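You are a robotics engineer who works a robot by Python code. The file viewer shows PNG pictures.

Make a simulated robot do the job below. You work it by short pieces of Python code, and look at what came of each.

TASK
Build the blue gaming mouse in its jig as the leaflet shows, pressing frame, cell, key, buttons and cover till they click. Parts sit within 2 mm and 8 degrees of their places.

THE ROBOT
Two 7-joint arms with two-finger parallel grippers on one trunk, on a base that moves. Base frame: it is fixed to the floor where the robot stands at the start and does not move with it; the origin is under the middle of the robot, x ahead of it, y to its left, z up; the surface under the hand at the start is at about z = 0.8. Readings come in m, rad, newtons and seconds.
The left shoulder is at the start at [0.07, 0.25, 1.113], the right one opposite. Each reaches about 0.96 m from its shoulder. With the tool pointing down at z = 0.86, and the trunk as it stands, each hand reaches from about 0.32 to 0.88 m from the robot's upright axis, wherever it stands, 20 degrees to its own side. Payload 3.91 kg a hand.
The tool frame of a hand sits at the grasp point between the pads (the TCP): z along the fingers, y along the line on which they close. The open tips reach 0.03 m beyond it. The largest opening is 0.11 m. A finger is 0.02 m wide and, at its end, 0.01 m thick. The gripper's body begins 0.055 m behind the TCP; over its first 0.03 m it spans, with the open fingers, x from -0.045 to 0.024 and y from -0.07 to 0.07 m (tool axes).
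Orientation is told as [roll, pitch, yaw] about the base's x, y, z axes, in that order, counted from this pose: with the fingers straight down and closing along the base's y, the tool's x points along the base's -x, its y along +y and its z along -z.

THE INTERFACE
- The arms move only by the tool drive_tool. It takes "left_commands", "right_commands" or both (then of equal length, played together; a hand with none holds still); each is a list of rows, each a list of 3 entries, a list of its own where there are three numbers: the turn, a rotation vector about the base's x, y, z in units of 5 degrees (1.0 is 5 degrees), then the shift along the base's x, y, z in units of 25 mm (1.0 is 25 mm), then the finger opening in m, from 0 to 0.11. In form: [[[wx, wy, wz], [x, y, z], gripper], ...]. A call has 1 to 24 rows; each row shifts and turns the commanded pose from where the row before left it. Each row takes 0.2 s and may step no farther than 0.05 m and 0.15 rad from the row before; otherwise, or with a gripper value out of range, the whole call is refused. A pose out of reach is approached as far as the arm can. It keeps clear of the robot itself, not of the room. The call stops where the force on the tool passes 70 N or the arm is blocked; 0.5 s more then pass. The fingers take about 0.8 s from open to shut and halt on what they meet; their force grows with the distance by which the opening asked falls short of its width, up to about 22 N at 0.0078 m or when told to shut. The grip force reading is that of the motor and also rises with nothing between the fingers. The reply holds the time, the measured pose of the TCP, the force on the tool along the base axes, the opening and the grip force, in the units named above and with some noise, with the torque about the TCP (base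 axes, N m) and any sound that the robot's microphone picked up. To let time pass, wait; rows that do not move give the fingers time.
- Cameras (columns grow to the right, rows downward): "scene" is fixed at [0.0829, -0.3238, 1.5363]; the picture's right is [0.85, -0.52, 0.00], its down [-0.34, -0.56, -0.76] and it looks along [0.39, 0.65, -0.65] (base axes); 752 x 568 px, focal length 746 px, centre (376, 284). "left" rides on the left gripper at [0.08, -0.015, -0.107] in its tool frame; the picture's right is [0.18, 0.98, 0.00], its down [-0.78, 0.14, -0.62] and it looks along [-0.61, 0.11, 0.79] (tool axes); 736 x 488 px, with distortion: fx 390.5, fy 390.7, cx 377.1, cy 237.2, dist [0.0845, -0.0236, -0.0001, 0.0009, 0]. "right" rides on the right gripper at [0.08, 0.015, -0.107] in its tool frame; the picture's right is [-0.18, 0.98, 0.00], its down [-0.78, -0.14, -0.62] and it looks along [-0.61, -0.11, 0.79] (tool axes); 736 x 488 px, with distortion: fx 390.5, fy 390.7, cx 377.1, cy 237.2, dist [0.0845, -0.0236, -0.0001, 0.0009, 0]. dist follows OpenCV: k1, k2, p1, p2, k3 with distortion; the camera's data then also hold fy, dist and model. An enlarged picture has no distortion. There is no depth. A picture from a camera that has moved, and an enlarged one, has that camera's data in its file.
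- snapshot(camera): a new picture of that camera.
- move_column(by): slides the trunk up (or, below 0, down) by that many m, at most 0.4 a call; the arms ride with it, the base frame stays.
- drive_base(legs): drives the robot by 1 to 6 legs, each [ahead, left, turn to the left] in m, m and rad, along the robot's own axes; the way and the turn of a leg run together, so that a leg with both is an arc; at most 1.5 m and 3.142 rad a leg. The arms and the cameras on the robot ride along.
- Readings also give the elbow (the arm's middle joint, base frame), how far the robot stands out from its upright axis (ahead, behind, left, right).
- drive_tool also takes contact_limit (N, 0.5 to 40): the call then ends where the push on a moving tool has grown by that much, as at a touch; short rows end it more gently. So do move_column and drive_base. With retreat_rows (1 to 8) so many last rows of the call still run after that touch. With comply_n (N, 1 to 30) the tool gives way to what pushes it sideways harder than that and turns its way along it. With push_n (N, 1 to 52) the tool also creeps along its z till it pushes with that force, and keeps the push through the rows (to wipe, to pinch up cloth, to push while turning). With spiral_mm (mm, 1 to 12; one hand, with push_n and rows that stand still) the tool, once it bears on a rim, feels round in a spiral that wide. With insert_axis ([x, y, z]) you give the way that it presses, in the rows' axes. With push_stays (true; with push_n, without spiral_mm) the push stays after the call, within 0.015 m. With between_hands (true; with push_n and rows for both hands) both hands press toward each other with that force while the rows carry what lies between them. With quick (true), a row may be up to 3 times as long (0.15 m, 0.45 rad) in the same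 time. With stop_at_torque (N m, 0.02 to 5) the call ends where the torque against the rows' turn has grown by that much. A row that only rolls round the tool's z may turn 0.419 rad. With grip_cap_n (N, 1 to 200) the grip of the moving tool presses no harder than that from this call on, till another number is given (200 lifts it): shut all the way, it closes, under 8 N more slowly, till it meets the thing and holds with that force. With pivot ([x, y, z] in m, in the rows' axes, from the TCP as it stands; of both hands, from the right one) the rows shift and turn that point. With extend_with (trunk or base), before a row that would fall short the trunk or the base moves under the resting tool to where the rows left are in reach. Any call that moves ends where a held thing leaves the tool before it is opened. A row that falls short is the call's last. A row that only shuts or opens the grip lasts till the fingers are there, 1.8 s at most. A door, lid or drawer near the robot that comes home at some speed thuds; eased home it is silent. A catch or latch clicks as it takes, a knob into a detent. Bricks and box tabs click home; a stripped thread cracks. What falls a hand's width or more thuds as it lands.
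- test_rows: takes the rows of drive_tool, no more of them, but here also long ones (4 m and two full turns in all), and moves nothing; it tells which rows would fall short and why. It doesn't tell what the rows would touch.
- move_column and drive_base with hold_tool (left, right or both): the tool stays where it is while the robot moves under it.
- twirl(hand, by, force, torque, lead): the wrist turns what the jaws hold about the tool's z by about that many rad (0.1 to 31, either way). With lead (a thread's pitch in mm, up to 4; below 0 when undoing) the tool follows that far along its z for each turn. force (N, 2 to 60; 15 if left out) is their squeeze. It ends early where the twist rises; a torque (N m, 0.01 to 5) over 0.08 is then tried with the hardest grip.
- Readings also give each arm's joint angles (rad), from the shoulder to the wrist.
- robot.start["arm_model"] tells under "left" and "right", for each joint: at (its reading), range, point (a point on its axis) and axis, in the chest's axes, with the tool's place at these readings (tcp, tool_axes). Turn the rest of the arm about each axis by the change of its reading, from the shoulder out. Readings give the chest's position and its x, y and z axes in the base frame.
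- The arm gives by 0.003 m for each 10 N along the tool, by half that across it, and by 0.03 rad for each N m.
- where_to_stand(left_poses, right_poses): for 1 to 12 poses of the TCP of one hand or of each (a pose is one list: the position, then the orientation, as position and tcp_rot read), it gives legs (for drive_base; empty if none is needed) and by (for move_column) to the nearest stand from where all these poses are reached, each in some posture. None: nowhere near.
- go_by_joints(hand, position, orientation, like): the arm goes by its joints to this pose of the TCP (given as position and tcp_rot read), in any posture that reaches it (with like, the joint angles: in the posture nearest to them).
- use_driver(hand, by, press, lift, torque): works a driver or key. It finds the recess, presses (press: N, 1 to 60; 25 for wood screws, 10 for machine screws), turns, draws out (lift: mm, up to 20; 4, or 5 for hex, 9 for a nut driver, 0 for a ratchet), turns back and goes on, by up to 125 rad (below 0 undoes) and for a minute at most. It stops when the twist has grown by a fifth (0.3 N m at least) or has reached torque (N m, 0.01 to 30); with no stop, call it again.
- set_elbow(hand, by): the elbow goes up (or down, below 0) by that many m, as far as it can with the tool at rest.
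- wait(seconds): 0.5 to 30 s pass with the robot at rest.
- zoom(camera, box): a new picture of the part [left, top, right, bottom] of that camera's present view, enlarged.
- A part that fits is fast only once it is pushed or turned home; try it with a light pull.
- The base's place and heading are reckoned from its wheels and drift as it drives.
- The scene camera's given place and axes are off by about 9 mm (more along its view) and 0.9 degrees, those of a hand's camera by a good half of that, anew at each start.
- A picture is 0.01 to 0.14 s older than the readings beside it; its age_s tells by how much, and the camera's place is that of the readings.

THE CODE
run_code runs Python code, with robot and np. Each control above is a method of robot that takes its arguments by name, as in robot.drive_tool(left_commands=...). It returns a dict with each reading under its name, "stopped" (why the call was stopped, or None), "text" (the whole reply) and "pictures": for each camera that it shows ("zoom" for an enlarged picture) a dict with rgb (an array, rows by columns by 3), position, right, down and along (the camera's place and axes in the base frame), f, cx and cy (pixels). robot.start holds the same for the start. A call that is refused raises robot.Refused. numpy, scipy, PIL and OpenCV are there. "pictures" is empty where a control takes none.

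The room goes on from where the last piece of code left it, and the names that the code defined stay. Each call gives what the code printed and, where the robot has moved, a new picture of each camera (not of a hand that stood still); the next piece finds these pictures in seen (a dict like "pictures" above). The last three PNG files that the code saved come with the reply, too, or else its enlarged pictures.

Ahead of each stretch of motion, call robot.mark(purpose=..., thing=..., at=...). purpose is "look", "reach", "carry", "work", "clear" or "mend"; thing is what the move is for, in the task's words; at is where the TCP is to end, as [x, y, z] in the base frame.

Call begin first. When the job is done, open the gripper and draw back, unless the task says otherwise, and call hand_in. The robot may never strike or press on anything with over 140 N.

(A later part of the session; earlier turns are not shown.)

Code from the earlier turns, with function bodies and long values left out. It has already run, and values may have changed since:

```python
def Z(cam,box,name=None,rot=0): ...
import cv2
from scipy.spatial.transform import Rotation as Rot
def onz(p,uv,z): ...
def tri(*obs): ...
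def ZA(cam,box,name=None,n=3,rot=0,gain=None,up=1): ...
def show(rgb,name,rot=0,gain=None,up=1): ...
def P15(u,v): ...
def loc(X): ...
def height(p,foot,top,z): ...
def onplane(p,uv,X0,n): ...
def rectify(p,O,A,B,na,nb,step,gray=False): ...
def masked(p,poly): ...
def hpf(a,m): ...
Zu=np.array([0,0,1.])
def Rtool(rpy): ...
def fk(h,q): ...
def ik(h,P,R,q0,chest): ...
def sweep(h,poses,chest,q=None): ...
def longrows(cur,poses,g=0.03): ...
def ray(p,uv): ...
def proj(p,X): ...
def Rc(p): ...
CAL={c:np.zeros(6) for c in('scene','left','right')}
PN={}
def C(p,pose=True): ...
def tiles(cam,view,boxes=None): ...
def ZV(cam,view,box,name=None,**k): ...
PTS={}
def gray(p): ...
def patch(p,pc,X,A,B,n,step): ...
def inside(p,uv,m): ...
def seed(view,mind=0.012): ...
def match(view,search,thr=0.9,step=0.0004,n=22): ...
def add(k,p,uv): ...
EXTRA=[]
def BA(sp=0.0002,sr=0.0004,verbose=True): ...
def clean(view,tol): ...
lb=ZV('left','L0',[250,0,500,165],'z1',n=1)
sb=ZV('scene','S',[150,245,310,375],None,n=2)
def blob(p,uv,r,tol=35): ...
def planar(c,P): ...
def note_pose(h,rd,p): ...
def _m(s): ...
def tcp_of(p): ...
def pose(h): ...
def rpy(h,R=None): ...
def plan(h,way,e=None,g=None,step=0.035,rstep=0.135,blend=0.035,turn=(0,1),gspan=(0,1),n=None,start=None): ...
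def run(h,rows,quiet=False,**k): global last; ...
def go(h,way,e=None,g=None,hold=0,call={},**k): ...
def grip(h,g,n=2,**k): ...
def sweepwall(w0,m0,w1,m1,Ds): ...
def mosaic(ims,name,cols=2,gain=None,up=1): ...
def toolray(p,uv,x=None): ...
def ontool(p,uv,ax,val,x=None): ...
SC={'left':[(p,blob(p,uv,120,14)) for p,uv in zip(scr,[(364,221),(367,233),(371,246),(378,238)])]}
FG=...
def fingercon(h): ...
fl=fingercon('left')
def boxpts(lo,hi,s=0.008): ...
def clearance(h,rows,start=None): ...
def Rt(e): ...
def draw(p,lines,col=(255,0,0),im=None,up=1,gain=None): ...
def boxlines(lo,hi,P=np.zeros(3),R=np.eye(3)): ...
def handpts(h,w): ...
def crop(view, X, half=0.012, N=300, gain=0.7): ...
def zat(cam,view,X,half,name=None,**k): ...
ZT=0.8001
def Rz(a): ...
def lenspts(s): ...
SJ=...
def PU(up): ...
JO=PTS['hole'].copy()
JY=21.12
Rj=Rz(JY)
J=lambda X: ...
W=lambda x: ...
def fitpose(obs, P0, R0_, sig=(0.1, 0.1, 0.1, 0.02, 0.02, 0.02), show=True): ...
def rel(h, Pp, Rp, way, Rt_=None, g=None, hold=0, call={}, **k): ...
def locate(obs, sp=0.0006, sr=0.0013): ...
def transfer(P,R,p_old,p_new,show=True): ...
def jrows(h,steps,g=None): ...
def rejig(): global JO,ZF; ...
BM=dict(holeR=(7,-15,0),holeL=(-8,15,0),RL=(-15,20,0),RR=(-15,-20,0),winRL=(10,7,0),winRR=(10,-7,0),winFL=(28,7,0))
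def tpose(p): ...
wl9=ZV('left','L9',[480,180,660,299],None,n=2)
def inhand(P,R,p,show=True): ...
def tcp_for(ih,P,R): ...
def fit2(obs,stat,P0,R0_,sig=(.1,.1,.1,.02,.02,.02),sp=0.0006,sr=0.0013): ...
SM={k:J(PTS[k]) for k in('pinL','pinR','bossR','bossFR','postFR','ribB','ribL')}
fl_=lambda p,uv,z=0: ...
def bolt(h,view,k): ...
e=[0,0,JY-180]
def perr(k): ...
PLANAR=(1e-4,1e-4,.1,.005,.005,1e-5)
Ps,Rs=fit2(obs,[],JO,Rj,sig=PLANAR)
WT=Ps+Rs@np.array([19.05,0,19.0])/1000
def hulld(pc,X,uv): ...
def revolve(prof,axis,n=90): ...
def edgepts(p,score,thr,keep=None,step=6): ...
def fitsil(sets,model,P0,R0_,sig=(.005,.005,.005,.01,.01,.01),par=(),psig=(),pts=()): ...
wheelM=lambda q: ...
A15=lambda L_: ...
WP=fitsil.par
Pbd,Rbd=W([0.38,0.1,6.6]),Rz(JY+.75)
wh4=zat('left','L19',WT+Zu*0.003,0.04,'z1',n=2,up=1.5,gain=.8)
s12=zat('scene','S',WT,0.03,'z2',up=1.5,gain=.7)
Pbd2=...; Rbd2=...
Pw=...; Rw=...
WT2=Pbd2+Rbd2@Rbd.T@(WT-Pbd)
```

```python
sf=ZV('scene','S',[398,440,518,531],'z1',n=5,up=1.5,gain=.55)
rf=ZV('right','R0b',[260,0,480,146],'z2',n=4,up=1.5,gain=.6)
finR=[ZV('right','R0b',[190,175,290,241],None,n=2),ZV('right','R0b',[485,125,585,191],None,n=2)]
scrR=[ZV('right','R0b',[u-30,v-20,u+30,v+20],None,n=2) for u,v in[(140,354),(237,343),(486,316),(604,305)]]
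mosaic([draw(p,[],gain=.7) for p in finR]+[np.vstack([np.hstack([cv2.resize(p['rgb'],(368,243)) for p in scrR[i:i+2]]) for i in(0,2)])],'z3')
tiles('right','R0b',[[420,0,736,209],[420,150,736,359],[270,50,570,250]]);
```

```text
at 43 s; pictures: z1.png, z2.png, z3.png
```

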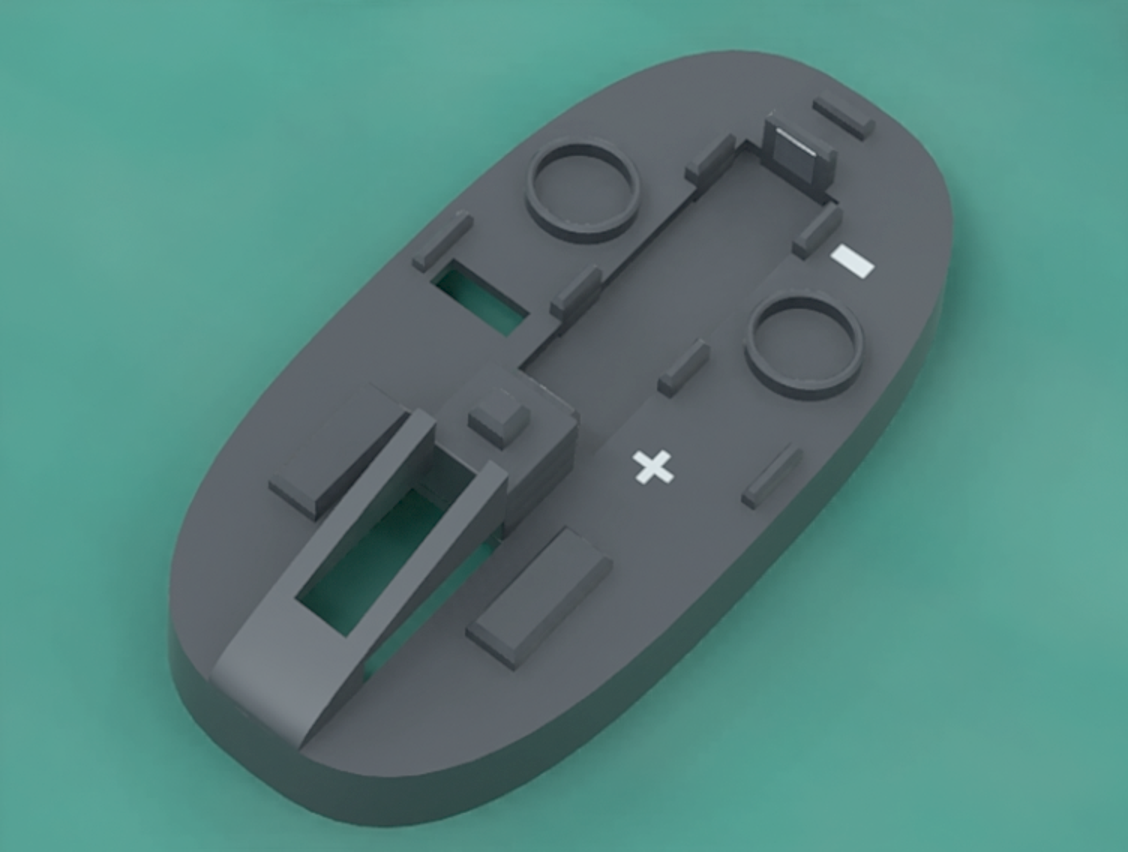

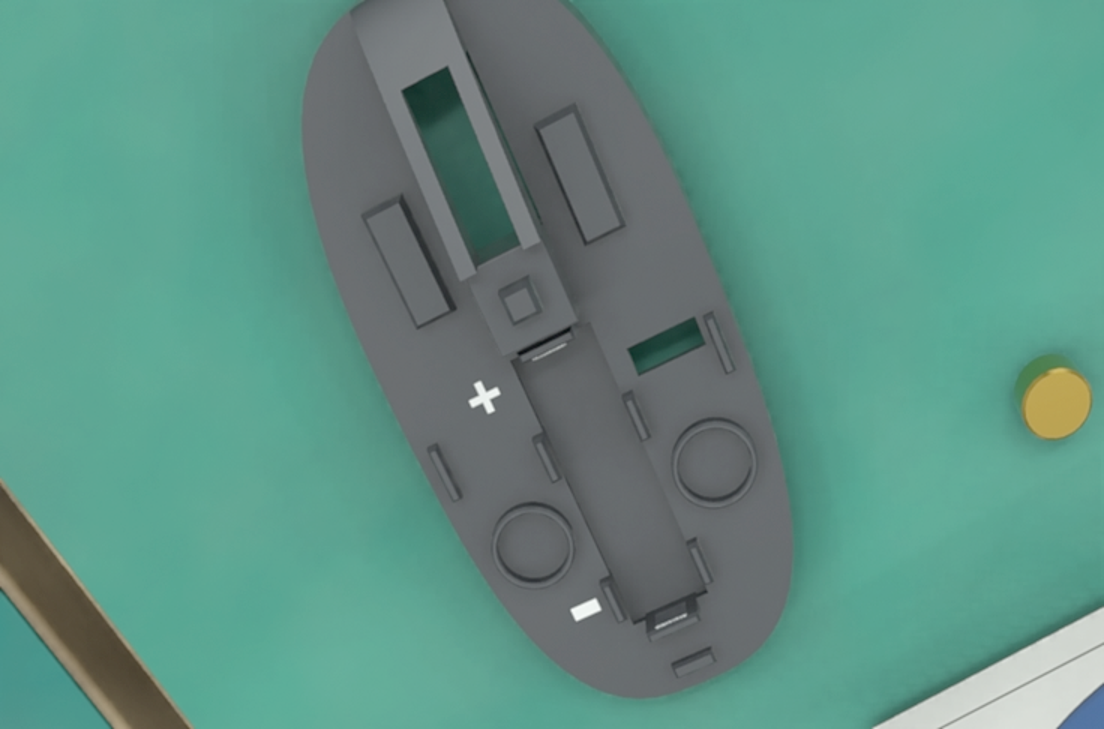

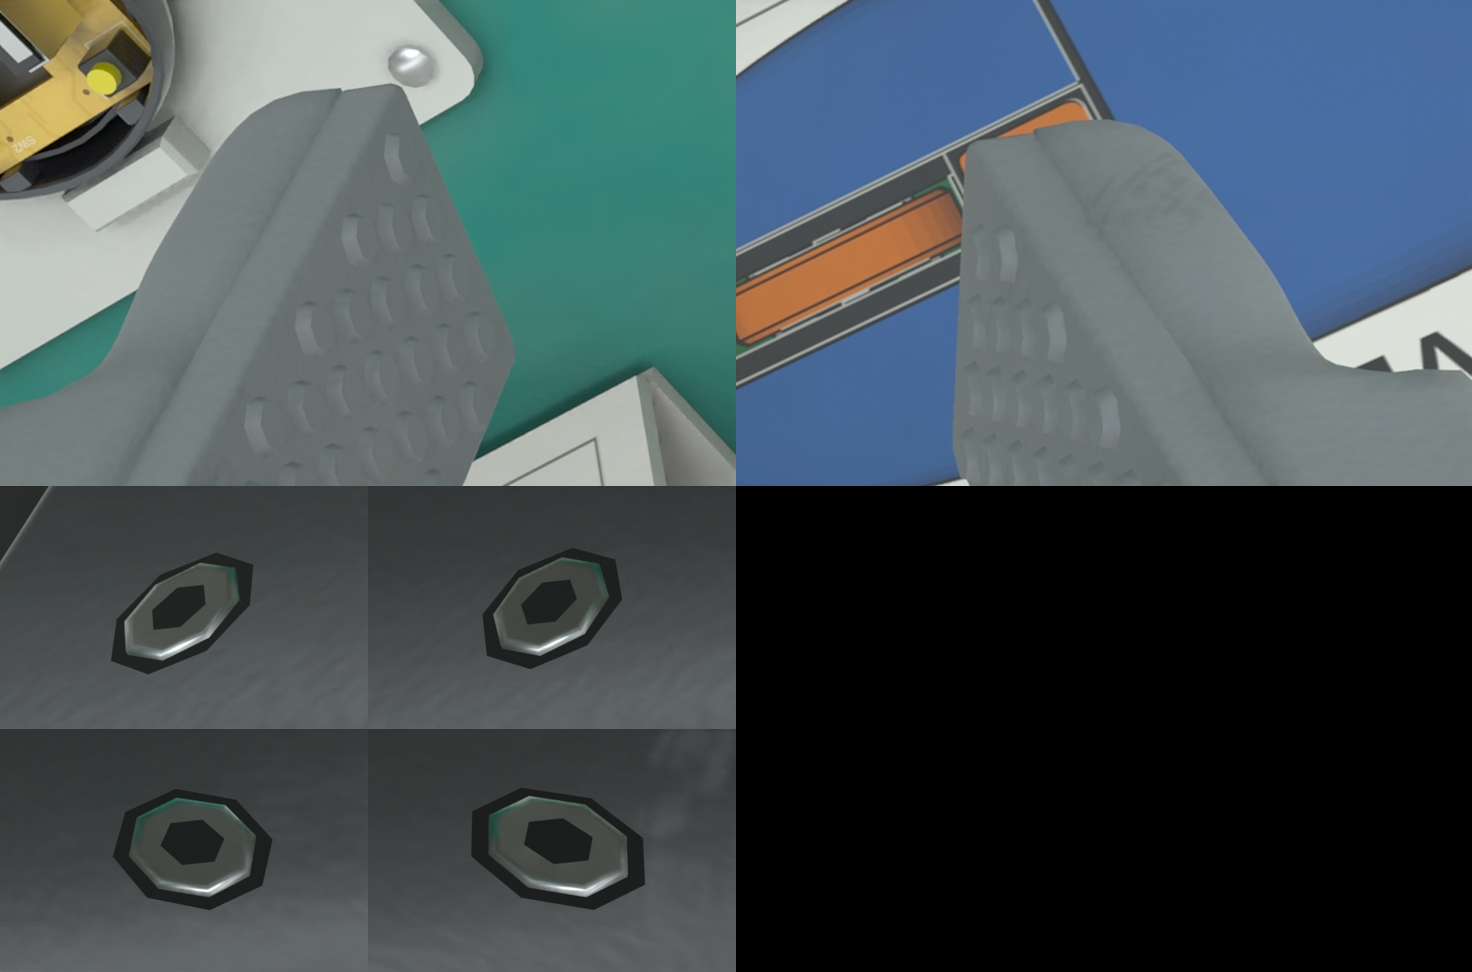

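```python
SC['right']=[(p,blob(p,uv,120,14)) for p,uv in zip(scrR,[(358,241),(362,230),(384,226),(380,222)])]
FG['right']=dict(w=[0.1098],near=[[(finR[0],(400,83)),(finR[1],(233,141))]],junc=[[(finR[0],(341,90)),(finR[1],(298,131))]],far=[(finR[0],(518,352))])
fr_=fingercon('right')
def same(c,P):
    g=lambda h:np.concatenate([ontool(p,uv,0,0.0245,c[h])[1:]/1e-4 for p,uv in SC[h]]+[ontool(p,uv,2,0.03,c[h])[:2]/2e-4 for p,uv in FG[h]['near'][0]+FG[h]['junc'][0]])
    return g('left')-g('right')
EXTRA[:]=[planar,fl,fr_,same]
FO=dict(plus=((653,467),(484,397)),minus=((852,261),(585,609)),wwR=((295,598),(448,67)),wwL=((346,637),(402,91)),slOF=((430,281),(696,317)),slOR=((454,258),(705,345)),slIR=((530,314),(638,376)),slIF=((507,337),(628,349)),ringR=((583,185),(714,463)),ringL=((804,340),(533,546)),peg=((499,403),(518,305)),padL=((514,668),(362,216)),padR=((270,488),(576,104)),trRR=((746,139),(706,592)),trRL=((838,203),(634,624)))
for k,(a,b) in FO.items(): add(k,sf,P15(*a));add(k,rf,P15(*b))
match('R0b',10)
BA(0.0006,0.0013,verbose=False);rejig();print({k:np.round(v*1000,1) for k,v in CAL.items()},PN['R0b']*1000,PN['R0']*1000,np.round(same(CAL,None),1))
fx=(PTS['wwR']+PTS['wwL']-PTS['trRR']-PTS['trRL']);FY=np.degrees(np.arctan2(fx[1],fx[0]));Rf=Rz(FY);Pf=PTS['peg'].copy();Pf[2]=ZT;print(FY,Pf)
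for k in FO: print(k,np.round((PTS[k]-Pf)@Rf*1000,2),perr(k))
```

```text
R0b 6 [-0.6147  1.4441]
JO [0.302  0.2608 0.807 ]
{'scene': array([ 11.8,   5. ,  16.7,  -4.3,  -4.9, -13.6]), 'left': array([-2.5, -0.9, -3.4, -0.8, -6.9, 10.7]), 'right': array([-2. ,  2.5, -9.3, -0.9,  0.5, -8.3])} [-0.6069 -0.2127  1.4571  0.0187  0.6833 -0.7347] [ 0.2233  0.3014 -0.1359  0.2249 -0.3154 -0.1538] [-0.1 -0.5 -0.1 -0.3 -0.2  0.2 -0.4  0.5  0.3  0.2  0.2 -0.7 -0.2  0.6  0.5  1. ]
-164.95082017365723 [0.4123 0.0602 0.8001]
plus [-14.13  13.95  11.61] [0.0, 0.04, 0.04]
minus [-55.38  13.95  11.84] [0.01, 0.04, 0.05]
wwR [33.52 -4.13 18.07] [0.02, 0.02]
wwL [33.56  3.81 18.07] [0.0, 0.0]
slOF [-17.48 -24.    10.9 ] [0.02, 0.02]
slOR [-22.05 -23.71  11.39] [0.05, 0.05]
slIR [-21.99 -11.41  11.18] [0.05, 0.05]
slIF [-17.43 -11.57  10.85] [0.03, 0.03]
ringR [-40.27 -17.66  13.81] [0.16, 0.16]
ringL [-40.39  17.22  13.63] [0.12, 0.12]
peg [ 0.    0.   26.35] [0.05, 0.05]
padL [19.75 19.05 11.8 ] [0.11, 0.11]
padR [ 19.76 -19.2   11.02] [0.03, 0.03]
trRR [-61.58  -7.38  11.8 ] [0.01, 0.01]
trRL [-61.92   7.06  11.11] [0.02, 0.02]
at 43 s; pictures: none, as the robot has not moved
```

```python
RX,er=tri((C(sb),(374,333)),(C(wl9),(556,290)),(C(lb),(285,77)));print(J(RX),er)
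robot.mark(purpose='clear',thing='wheel',at=list(RX+Zu*0.05))
r=grip('left',0.014,n=1)
P=pose('left')[0];T=RX+Zu*0.05-Rj[:,0]*0.003;way=[P+Zu*0.04,[T[0],T[1],P[2]+0.035],T]
cle=clearance('left',plan('left',way+[T-Zu*0.025],e,0.026,gspan=(.2,.7)));print(cle);assert cle[0]>8
r=go('left',way,e,0.026,gspan=(.2,.7),blend=0.025)
s14=zat('scene','S',W([5,0,10]),0.05,'z2',up=1.5,gain=.7)
s14b=ZV('scene','S',[220,400,320,475],'z3',up=1.5,gain=.8)
rx1=zat('left','L21',RX-Zu*.004,0.03,'z1',n=2,up=1.5,gain=1.2)
```

```text
[ 77.5792 177.9051  14.9453] [0.11, 0.11, 0.12]
left [0.321  0.27   0.8609] [  -0.21   -0.17 -157.97] F [-0.5, 0.5, -0.9] T [0.0, 0.0, 0.03] w 0.0141 gf 0.0 stop None {'left_mean force': [0.42, 0.17, 0.2], 'right_mean force': [-0.03, -0.37, -0.19], "left joints allow a turn about the tool's z of": [1.396, -4.712]}
[ 19.5 149.6  19. ]
left [0.3065 0.4525 0.8721] [  -0.13   -0.03 -158.67] F [0.1, 0.2, -0.4] T [-0.02, -0.03, -0.01] w 0.0247 gf 0.1 stop None {"left joints allow a turn about the tool's z of": [0.698, -5.061]}
at 46 s; pictures: scene, left, z2.png, z3.png, z1.png
```

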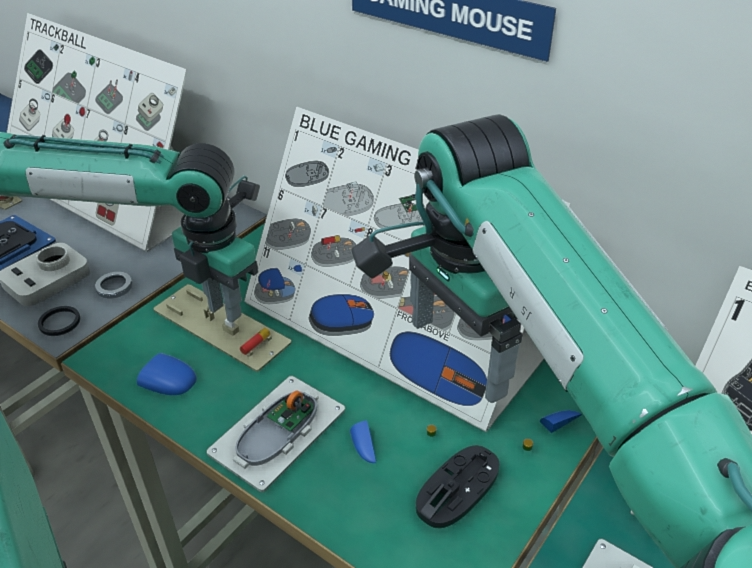

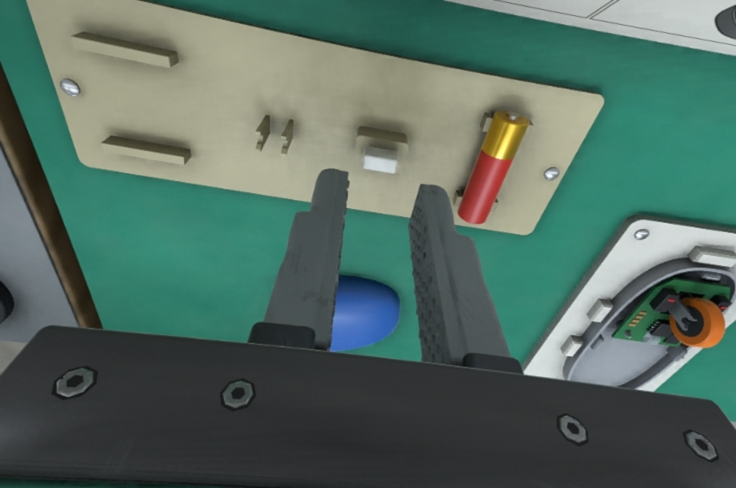

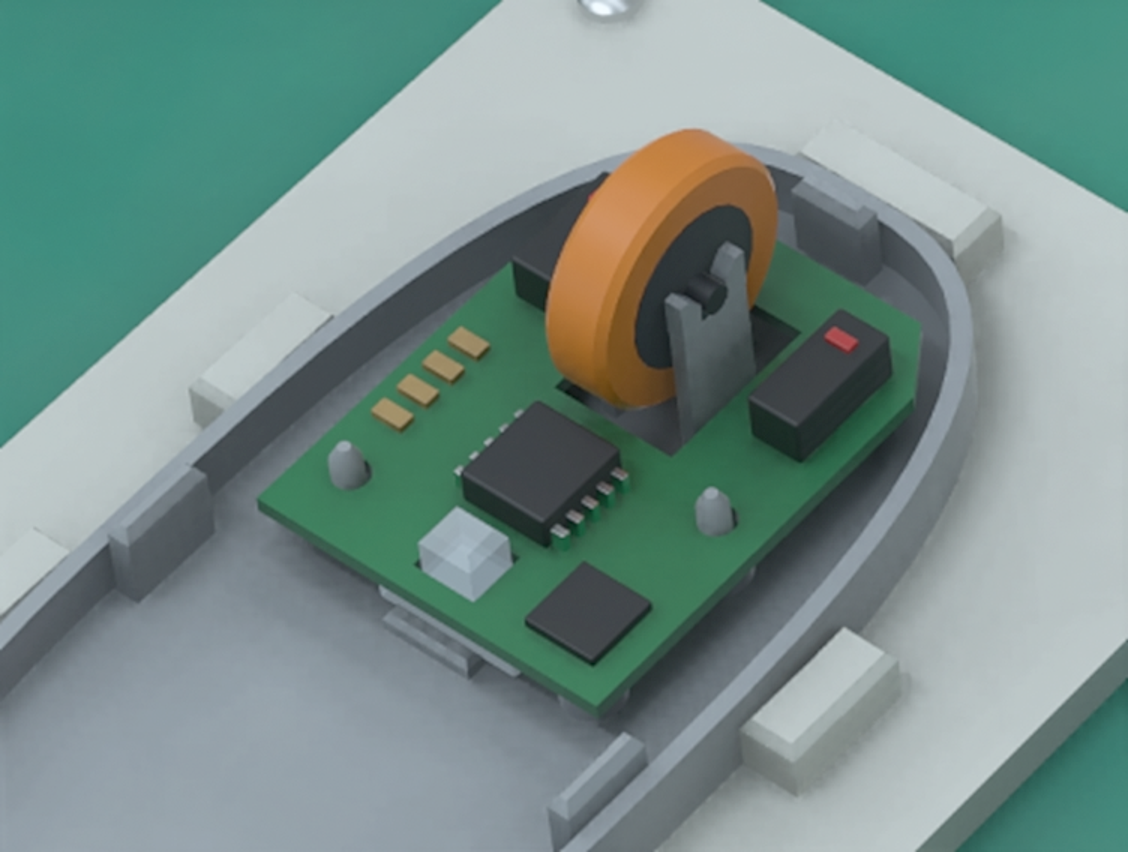

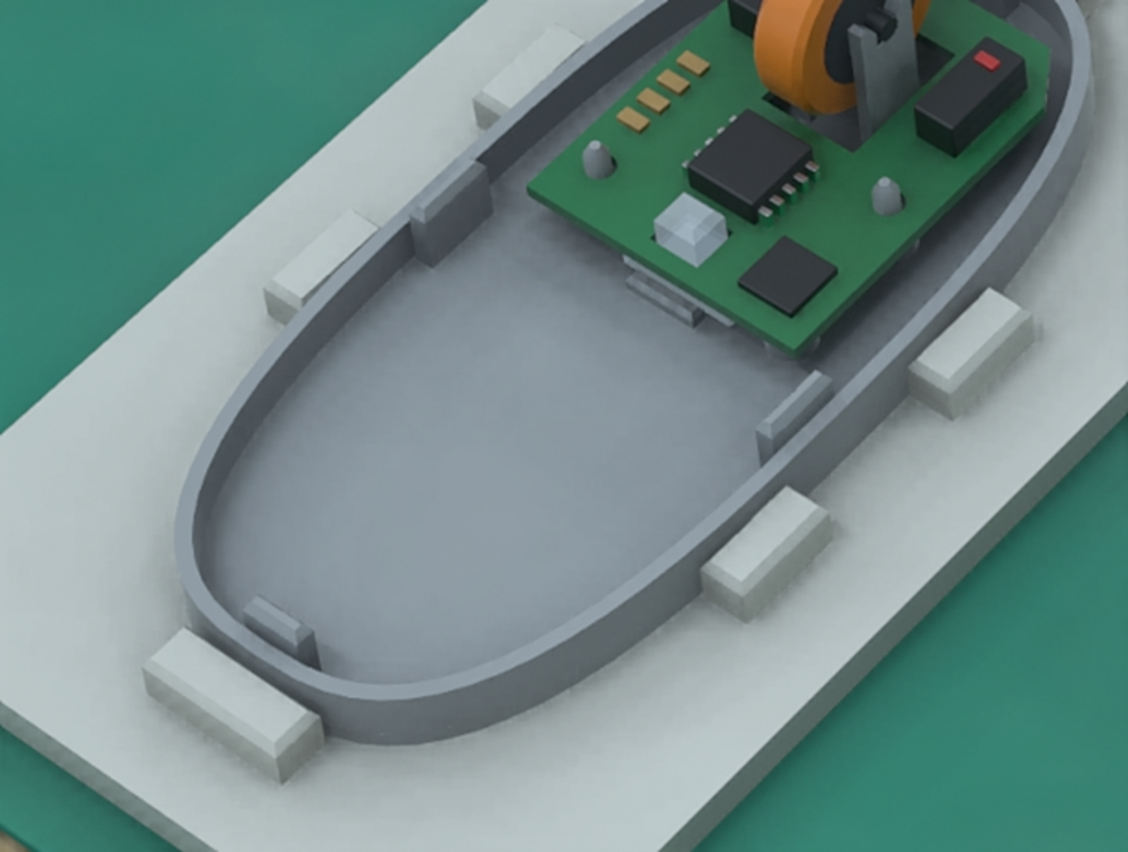

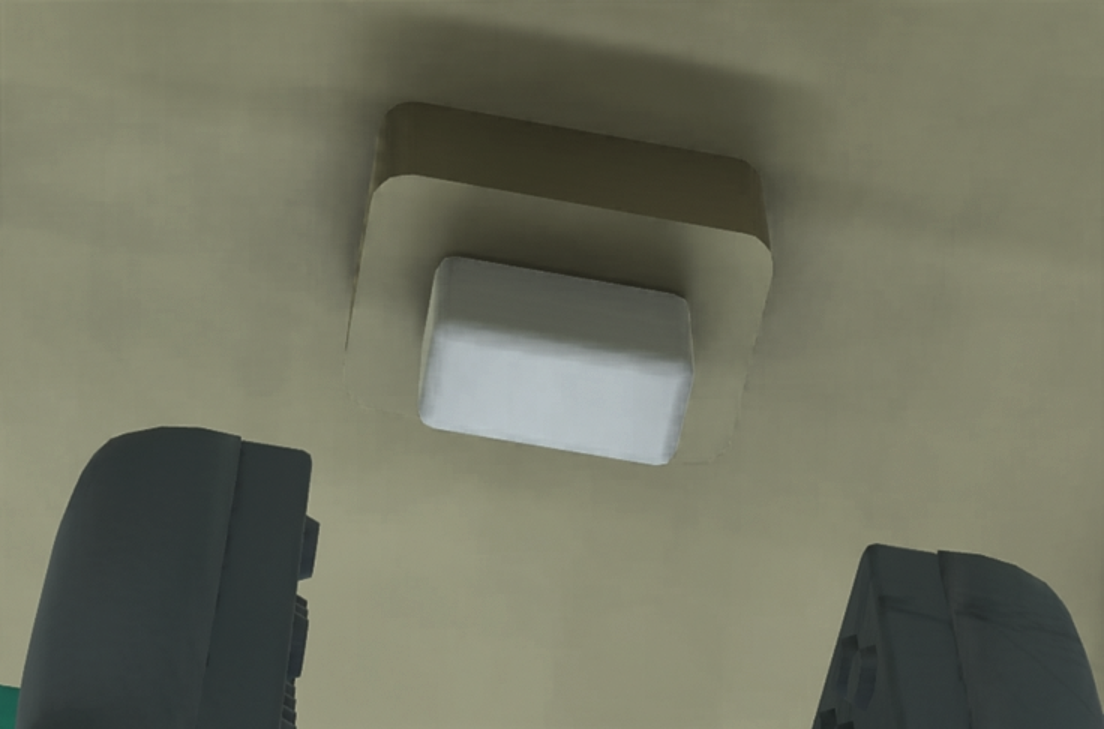

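```python
tt=np.linspace(0,2*np.pi,160,endpoint=False)
def outline(q):
    a,b,n,k,c2=q;c_,s_=np.cos(tt),np.sin(tt);x=np.sign(c_)*abs(c_)**(2/n);y=np.sign(s_)*abs(s_)**(2/n)
    return np.c_[a*x,b*y*(1+k*x+c2*x*x)]
def prism(xy,z0,z1): return np.vstack([np.c_[xy,np.full(len(xy),z)] for z in(z0,z1)])
notgreen=lambda a:-(a[...,1]-a[...,0])/(a.sum(2)+10)
def showpts(p,uv,name,gain=.7):
    im=draw(p,[],up=1.5,gain=gain)
    for x in uv: cv2.circle(im,tuple(int(v) for v in((x+.5)*1.5-.5)*16),24,(255,0,0),-1,cv2.LINE_AA,4)
    show(im,name)
e1=edgepts(sf,lambda a:-a[...,1],-52);e2=edgepts(rf,notgreen,-0.13,keep=lambda u,v:v>8)
Pf2,Rf2=fitsil([(sf,e1),(rf,e2)],lambda q:prism(outline(q[:5]),0,q[5]),Pf+Rf@[-.016,0,0],Rf,sig=(1e-4,1e-4,.05,.01,.01,2e-4),par=[61,29.4,2.4,0,0,11.5],psig=[5,5,1,.2,.2,.3]);OP=fitsil.par
print((Pf2-Pf)@Rf*1000,FY-JY)
def ring(xy,z,P,R): return P+np.c_[np.vstack([xy,xy[:1]]),np.full(len(xy)+1,z)]@R.T/1000
show(draw(sf,[ring(outline(OP[:5]),z,Pf2,Rf2) for z in(0,OP[5])],up=1.5,gain=.55),'z1')
obs=[(s14,P15(*uv),SM[k]) for k,uv in dict(pinL=(345,446),pinR=(713,492),tabLr=(137,599),tabLf=(216,529),ribBo=(470,675),ribBl=(384,623),postRtop=(678,299),postRtopF=(730,249)).items()]+[(s14b,P15(321,671),SM['tabBr'])]
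Ps,Rs=fit2(obs,[],JO,Rj,sig=PLANAR)
show(draw(SJ[1],[ring(outline(OP[:5])+[-17,0],z,JO,Rj) for z in(-2,6)],up=1.5,gain=.7),'z2')
show(draw(SJ[2],[ring(outline(OP[:5])+[-17,0],z,JO,Rj) for z in(-2,6)],up=1.5,gain=.7),'z3')
```

```text
sil J [  46.1  -228.51   -6.74] rpy [  0.    -0.   174.14] par [61.75 29.27  2.73 -0.    0.02 11.08] n 396 med/max [0.08 0.66]
[-15.483    0.0259   0.2004] -186.07082017365724
fit J [-0.17 -0.06  0.  ] rpy [-0.   -0.    0.65] res [0.09 0.12 0.11 0.24 0.22 0.28 0.04 0.07 0.25] {}
at 46 s; pictures: z1.png, z2.png, z3.png
```

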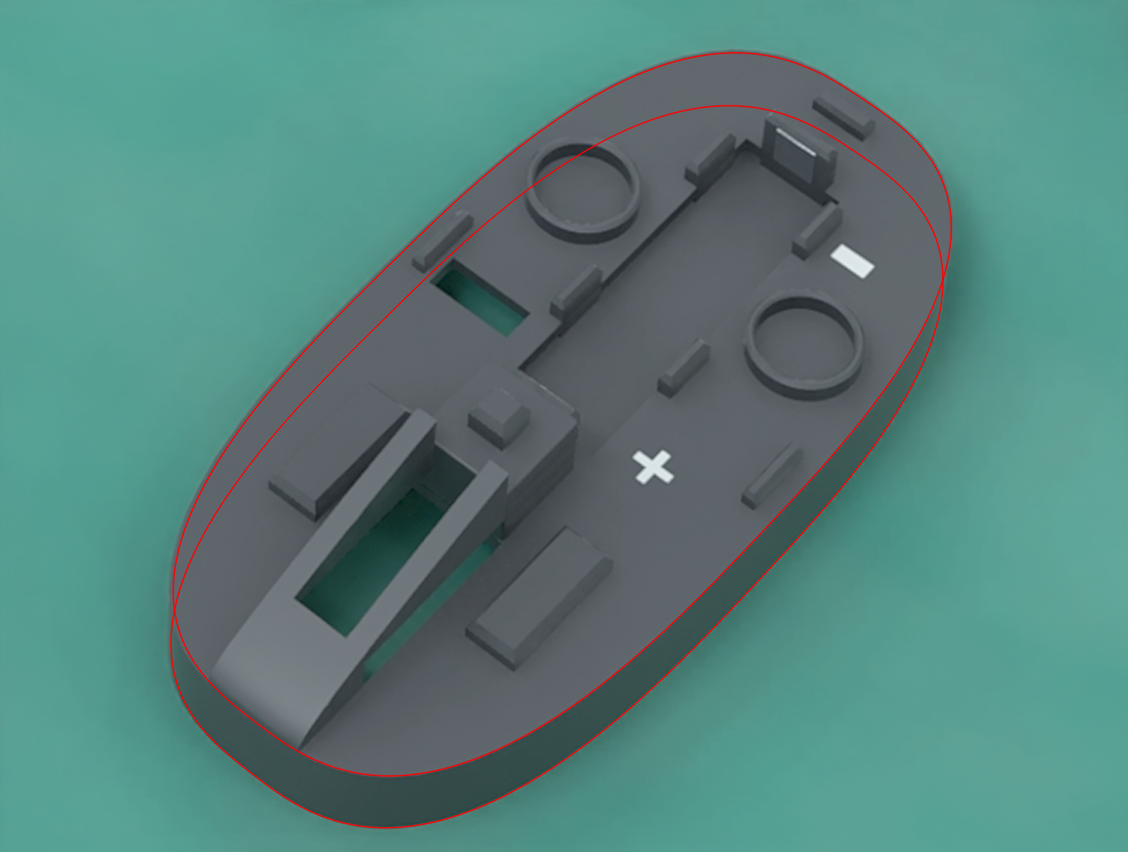

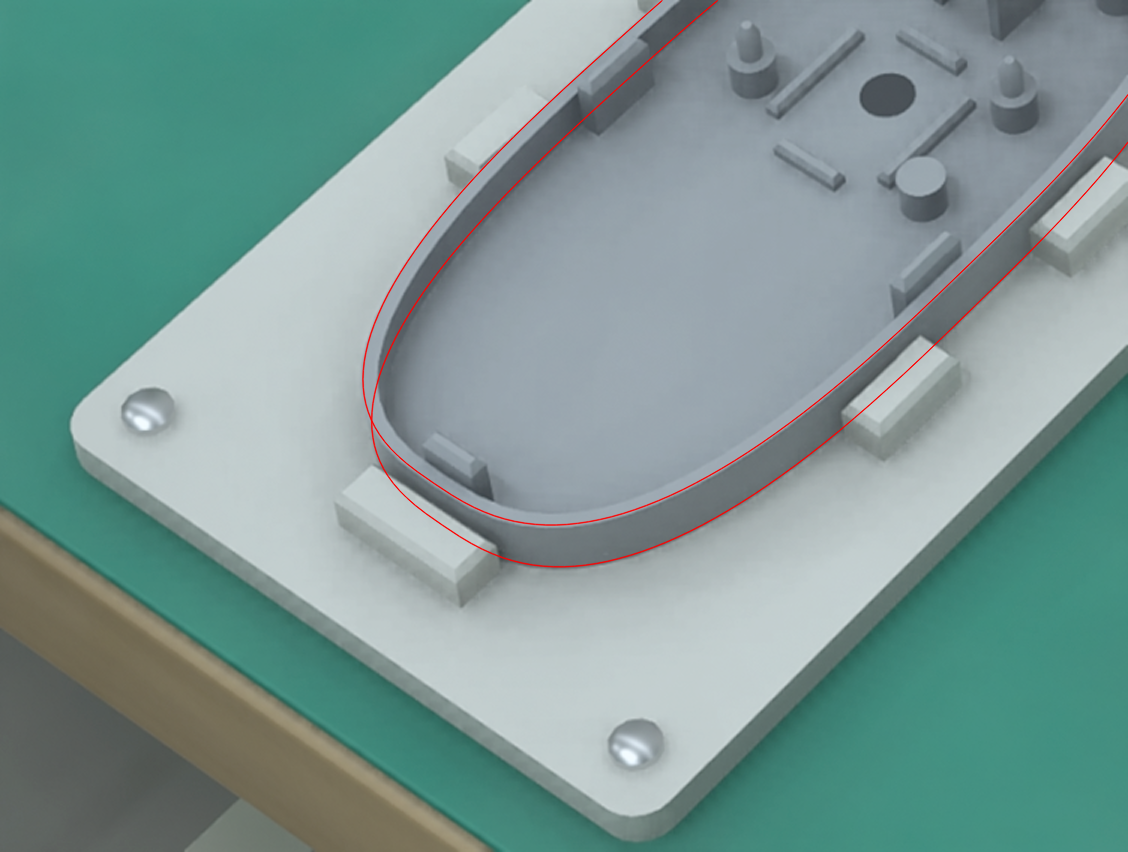

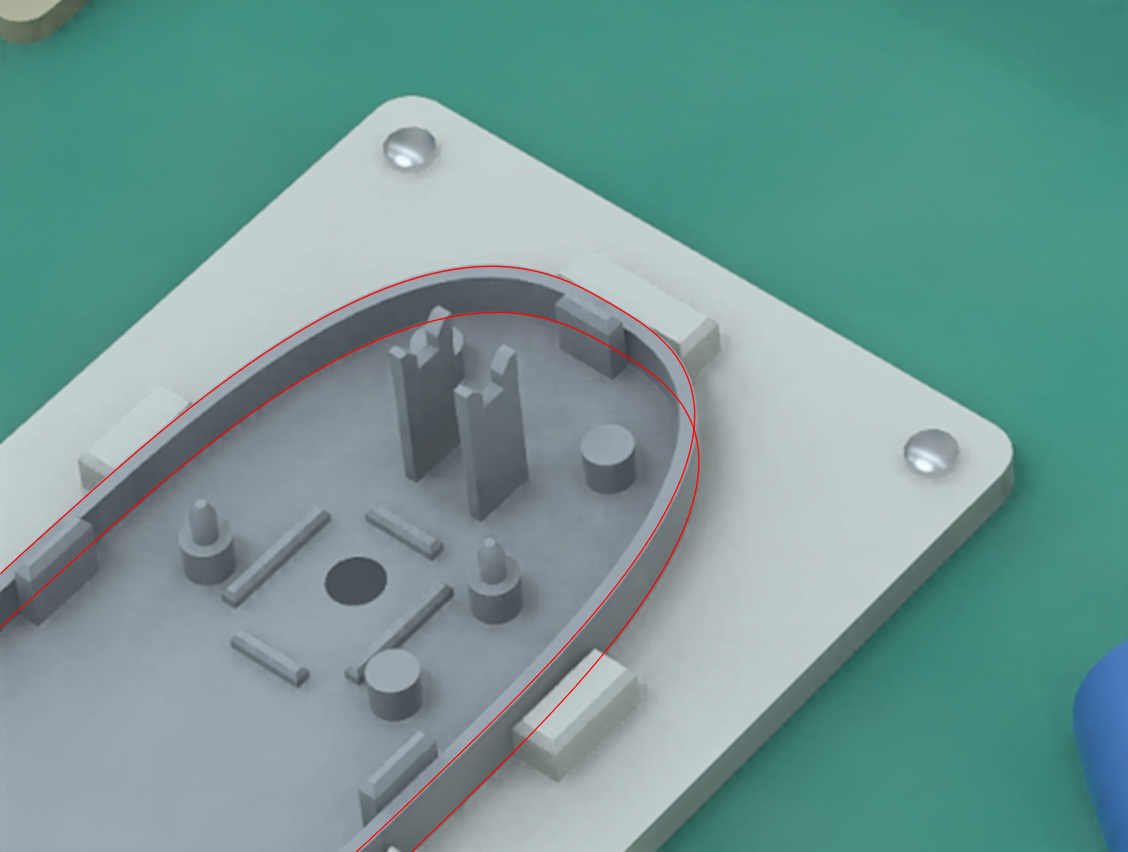

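```python
lj21=ZV('left','L21',[530,200,736,400],None,n=2)
Pg=Pf2+Zu*0.0325;eF=[0,0,FY+180]
robot.mark(purpose='reach',thing='frame',at=list(Pg))
way=[Pg+Zu*0.06,Pg+Zu*0.018]
cle=clearance('right',plan('right',way+[Pg],eF,0.075,turn=(0,.7)));print(cle);assert cle[0]>8
r=go('right',way,eF,0.075,turn=(0,.8))
rf1=zat('right','R1',Pf2+Zu*.012,0.085,'z1',n=3,up=1.5,gain=.6)
```

```text
[ 72.5 237.9   4.8]
right [0.4264 0.0647 0.8508] [ 0.15  0.19 15.01] F [0.3, 0.1, 0.2] T [-0.03, -0.02, 0.04] w 0.075 gf 0.0 stop None {"right joints allow a turn about the tool's z of": [5.061, -0.873]}
at 48 s; pictures: scene, right, z1.png
```

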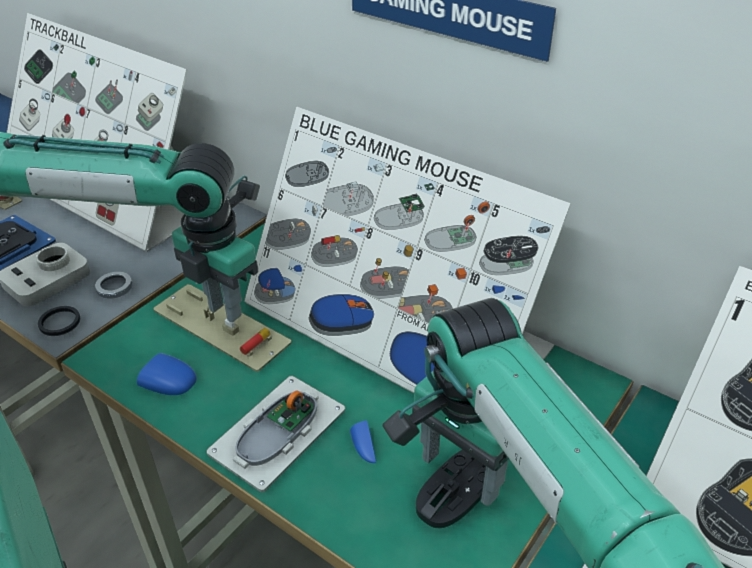

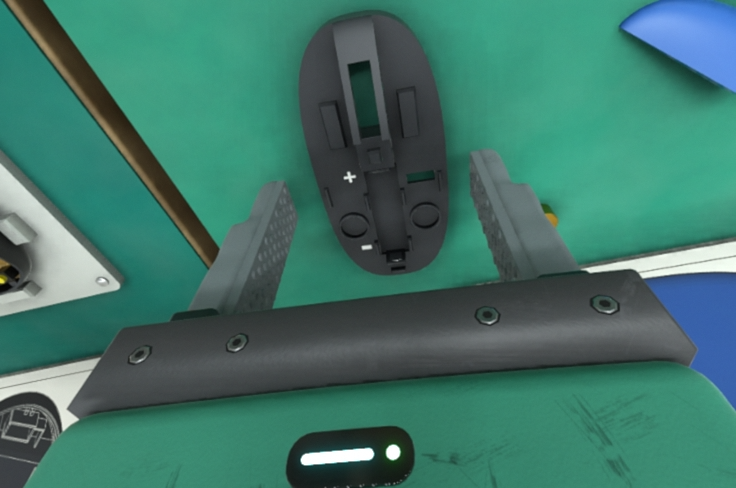

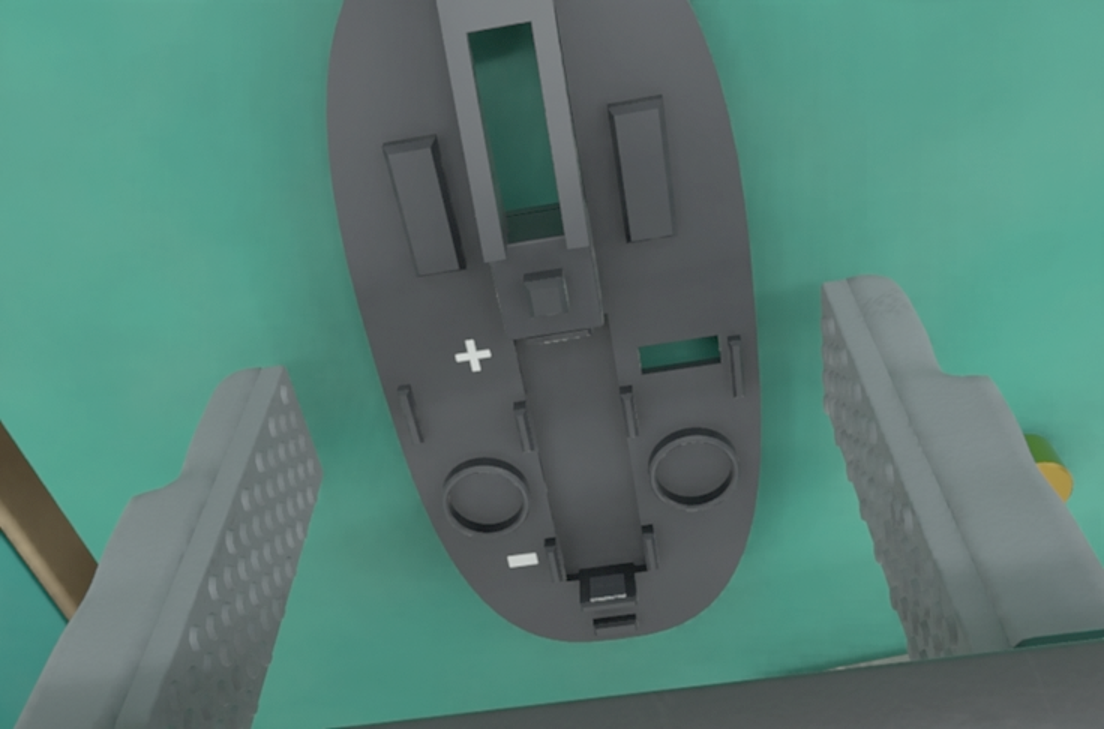

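```python
ZA('scene',[420,190,570,290],'z1',up=1.5);ZA('scene',[345,225,465,315],'z2',up=1.5);ZA('scene',[440,255,540,315],'z3')
for k,uv in dict(plus=(473,356),minus=(523,560),wwR=(531,22),wwL=(467,33),slOF=(719,336),slOR=(721,362),slIR=(640,374),slIF=(638,347),ringR=(693,472),ringL=(486,501),peg=(548,297),padL=(383,143),padR=(662,96),trRR=(648,570),trRL=(566,581)).items(): add(k,rf1,P15(*uv))
BA(0.0006,0.0013,verbose=False);rejig();print({k:np.round(v*1000,1) for k,v in CAL.items()},PN['R1']*1000)
rf1b=ZV('right','R1',[160,0,600,291],None,n=2)
e3=edgepts(rf1,notgreen,-0.13,keep=lambda u,v:v>8 and v<650 and 323<u<770)
Pf2,Rf2=fitsil([(sf,e1),(rf,e2)],lambda q:prism(outline(q[:5]),0,q[5]),Pf2,Rf2,sig=(1e-4,1e-4,.05,.01,.01,2e-4),par=[61.8,29.4,2.75,0,0,11.3],psig=[5,5,1,.001,.2,.3]);OP=fitsil.par
FM={k:(PTS[k]-Pf2)@Rf2*1000 for k in FO}
for k in FO: print(k,np.round(FM[k],2),perr(k))
print((tpose(rf1)[0]-Pf2)@Rf2*1000)
```

```text
JO [0.3018 0.261  0.8069]
{'scene': array([ 12.4,   5.1,  17. ,  -4.6,  -4.1, -13.2]), 'left': array([-2.1, -0.9, -3.3, -0.8, -6.9, 10.7]), 'right': array([-1.8,  2.5, -9.2, -0.9,  0.6, -8.3])} [-0.9391 -0.6878 -0.0707 -0.974   1.149  -0.6662]
sil J [  46.15 -228.39   -7.  ] rpy [  0.    -0.   174.12] par [61.77 29.28  2.73 -0.    0.02 11.05] n 396 med/max [0.08 0.65]
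plus [ 1.38 13.9  11.37] [0.04, 0.07, 0.05, 0.12]
minus [-39.88  14.03  11.55] [0.02, 0.08, 0.08, 0.14]
wwR [48.96 -4.34 17.8 ] [0.04, 0.05, 0.04]
wwL [49.06  3.63 17.84] [0.02, 0.01, 0.02]
slOF [ -2.07 -23.96  10.77] [0.03, 0.08, 0.1]
slOR [ -6.64 -23.75  11.06] [0.04, 0.1, 0.09]
slIR [ -6.51 -11.35  11.03] [0.11, 0.11, 0.16]
slIF [ -1.95 -11.53  10.69] [0.03, 0.08, 0.09]
ringR [-24.8  -17.49  13.62] [0.16, 0.18, 0.14]
ringL [-24.86  17.26  13.34] [0.12, 0.11, 0.03]
peg [15.5  -0.1  26.05] [0.26, 0.38, 0.55]
padL [35.42 18.85 11.51] [0.06, 0.23, 0.23]
padR [ 35.14 -19.38  10.77] [0.06, 0.06, 0.08]
trRR [-46.2   -7.32  11.37] [0.05, 0.14, 0.15]
trRL [-46.35   7.24  11.03] [0.05, 0.06, 0.07]
[ 0.2831  0.8489 52.1944]
at 48 s; pictures: z1.png, z2.png, z3.png
```

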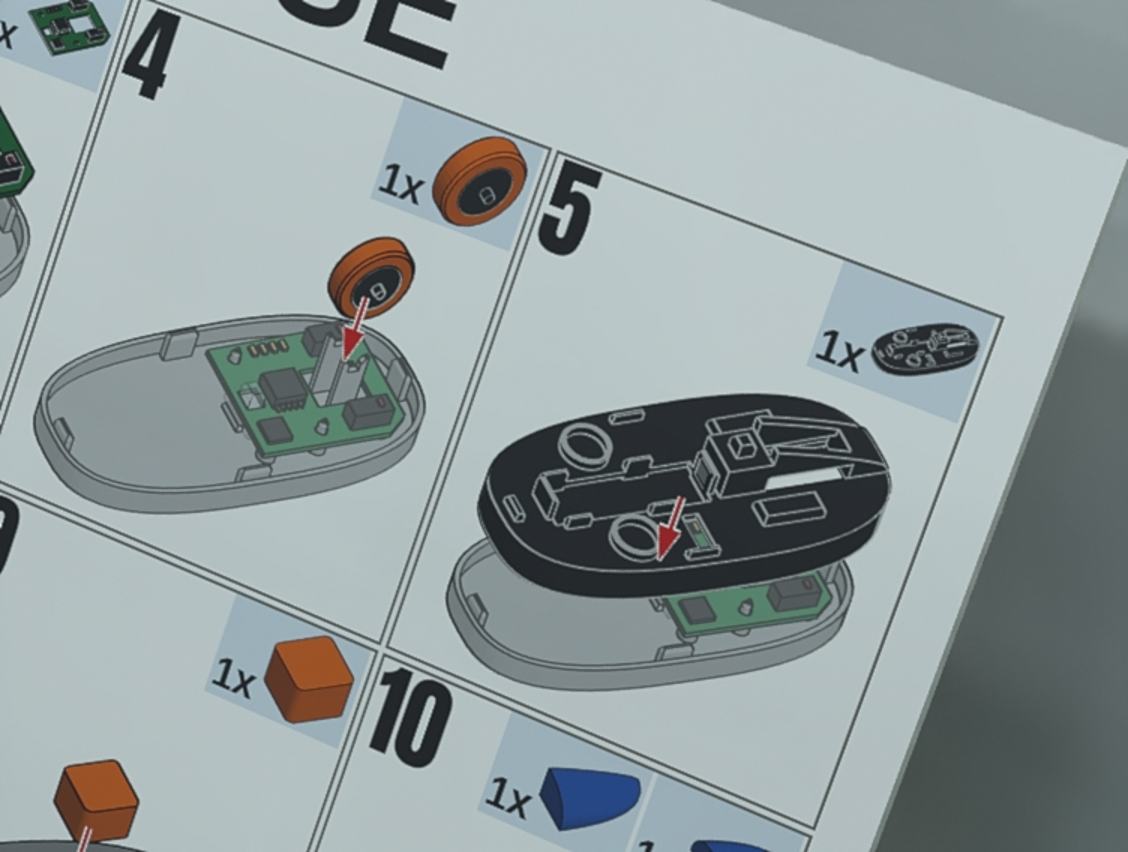

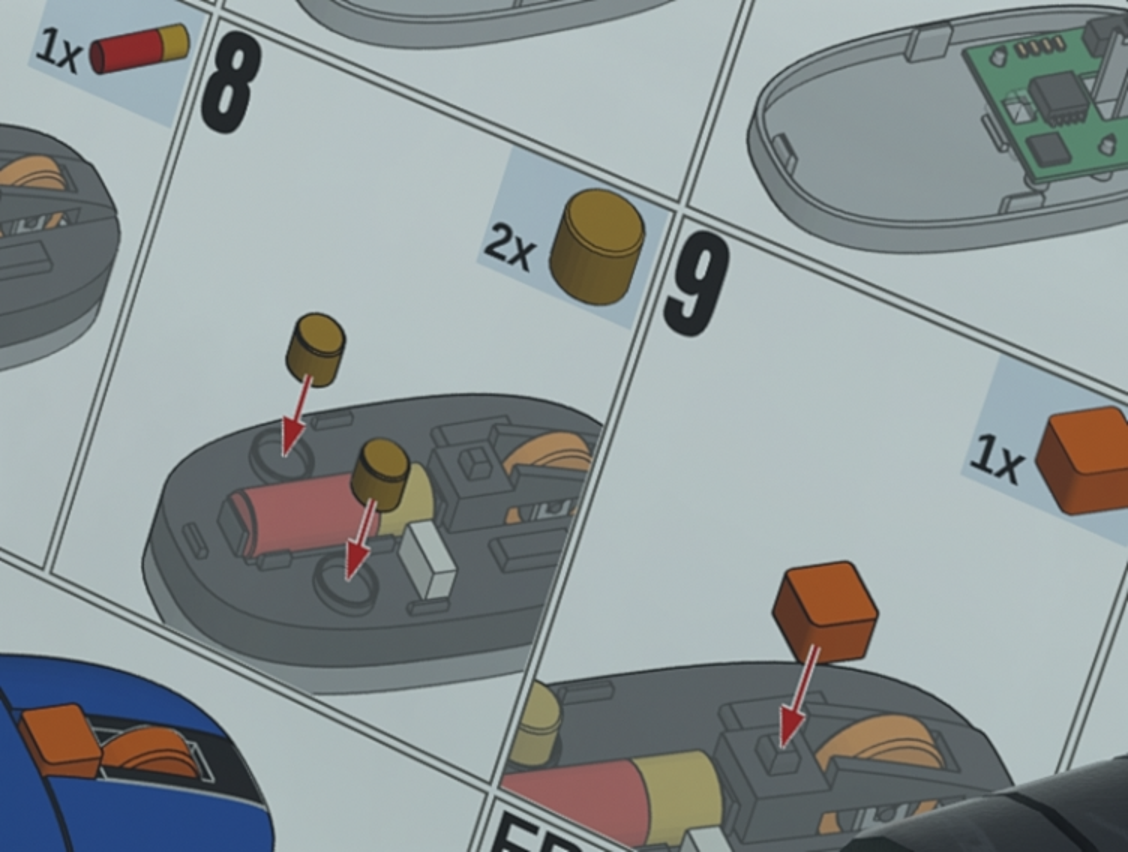

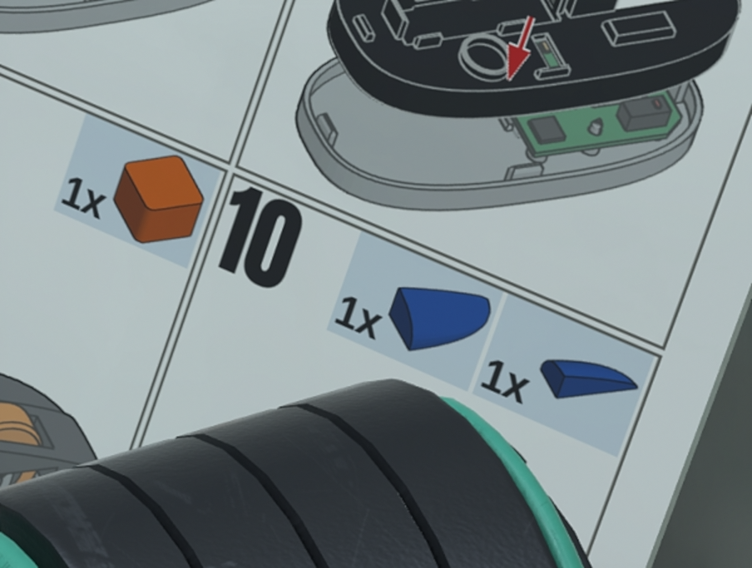

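```python
Pf2=Pf2+Rf2@[0,-0.00018,0];Rf2=Rz(-0.18)@Rf2;FM={k:(PTS[k]-Pf2)@Rf2*1000 for k in FO}
FY=Rot.from_matrix(Rf2).as_euler('xyz',degrees=True)[2];eF=[0,0,FY+180];Pg=Pf2+Zu*0.0325
r=go('right',[Pg],eF,0.067,start=tpose(rf1))
r=grip('right',0.0,grip_cap_n=200)
assert 0.054<r['right_gripper_width']<0.06
SM={**SM,**{k:J(PTS[k]) for k in('pinL','pinR','bossR','bossFR','postFR','ribB','ribL')}}
Ps,Rs=fit2(obs,[],JO,Rj,sig=PLANAR)
FT=Ps+Rs@[-.017,0,.006]
robot.mark(purpose='carry',thing='frame',at=list(FT+Zu*0.0325))
eT=[0,0,Rot.from_matrix(Rs).as_euler('xyz',degrees=True)[2]-180]
way=[Pg+Zu*0.06,FT+Zu*(0.0325+0.05),FT+Zu*(0.0325+0.028)]
cle=clearance('right',plan('right',way,eT,turn=(0.1,.93)));print(cle);assert cle[0]>8
r=go('right',way,eT,turn=(0.1,.93),rstep=0.148,blend=0.025)
print(r['right_joint angles'],r['chest position'])
rf2=ZV('right','R2',[160,0,600,291],'z1',n=3,up=1.5,gain=.6)
lf2=ZV('left','L22',[530,200,736,400],'z2',n=2,up=1.5,gain=.6)
```

```text
right [0.4258 0.0635 0.833 ] [ 0.01 -0.03 15.06] F [-0.4, 0.0, -0.5] T [0.0, -0.02, 0.0] w 0.0669 gf 0.1 stop None {"right joints allow a turn about the tool's z of": [5.236, -0.873]}
right [0.4265 0.0638 0.8329] [ 0.1  -0.23 14.99] F [0.6, 1.3, 1.1] T [0.0, 0.0, 0.0] w 0.0584 gf 21.9 stop None {'left_mean force': [-0.3, 0.26, -0.45], 'right_mean force': [-0.25, 0.07, 0.2], "right joints allow a turn about the tool's z of": [5.236, -0.873]}
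fit J [-0.17 -0.07  0.  ] rpy [-0.   -0.    0.63] res [0.09 0.11 0.1  0.24 0.22 0.28 0.03 0.08 0.24] {}
[ 78.1 224.7  11.3]
right [0.2853 0.2539 0.873 ] [  -0.12   -0.15 -158.07] F [0.5, -0.1, -0.8] T [0.0, -0.02, 0.01] w 0.0584 gf 21.7 stop None {"right joints allow a turn about the tool's z of": [1.745, -4.363]}
[1.391, -0.288, -1.532, 1.447, -1.754, 1.632, 1.342] [-0.1179, 0.0026, 1.1115]
at 55 s; pictures: scene, right, z1.png, z2.png
```

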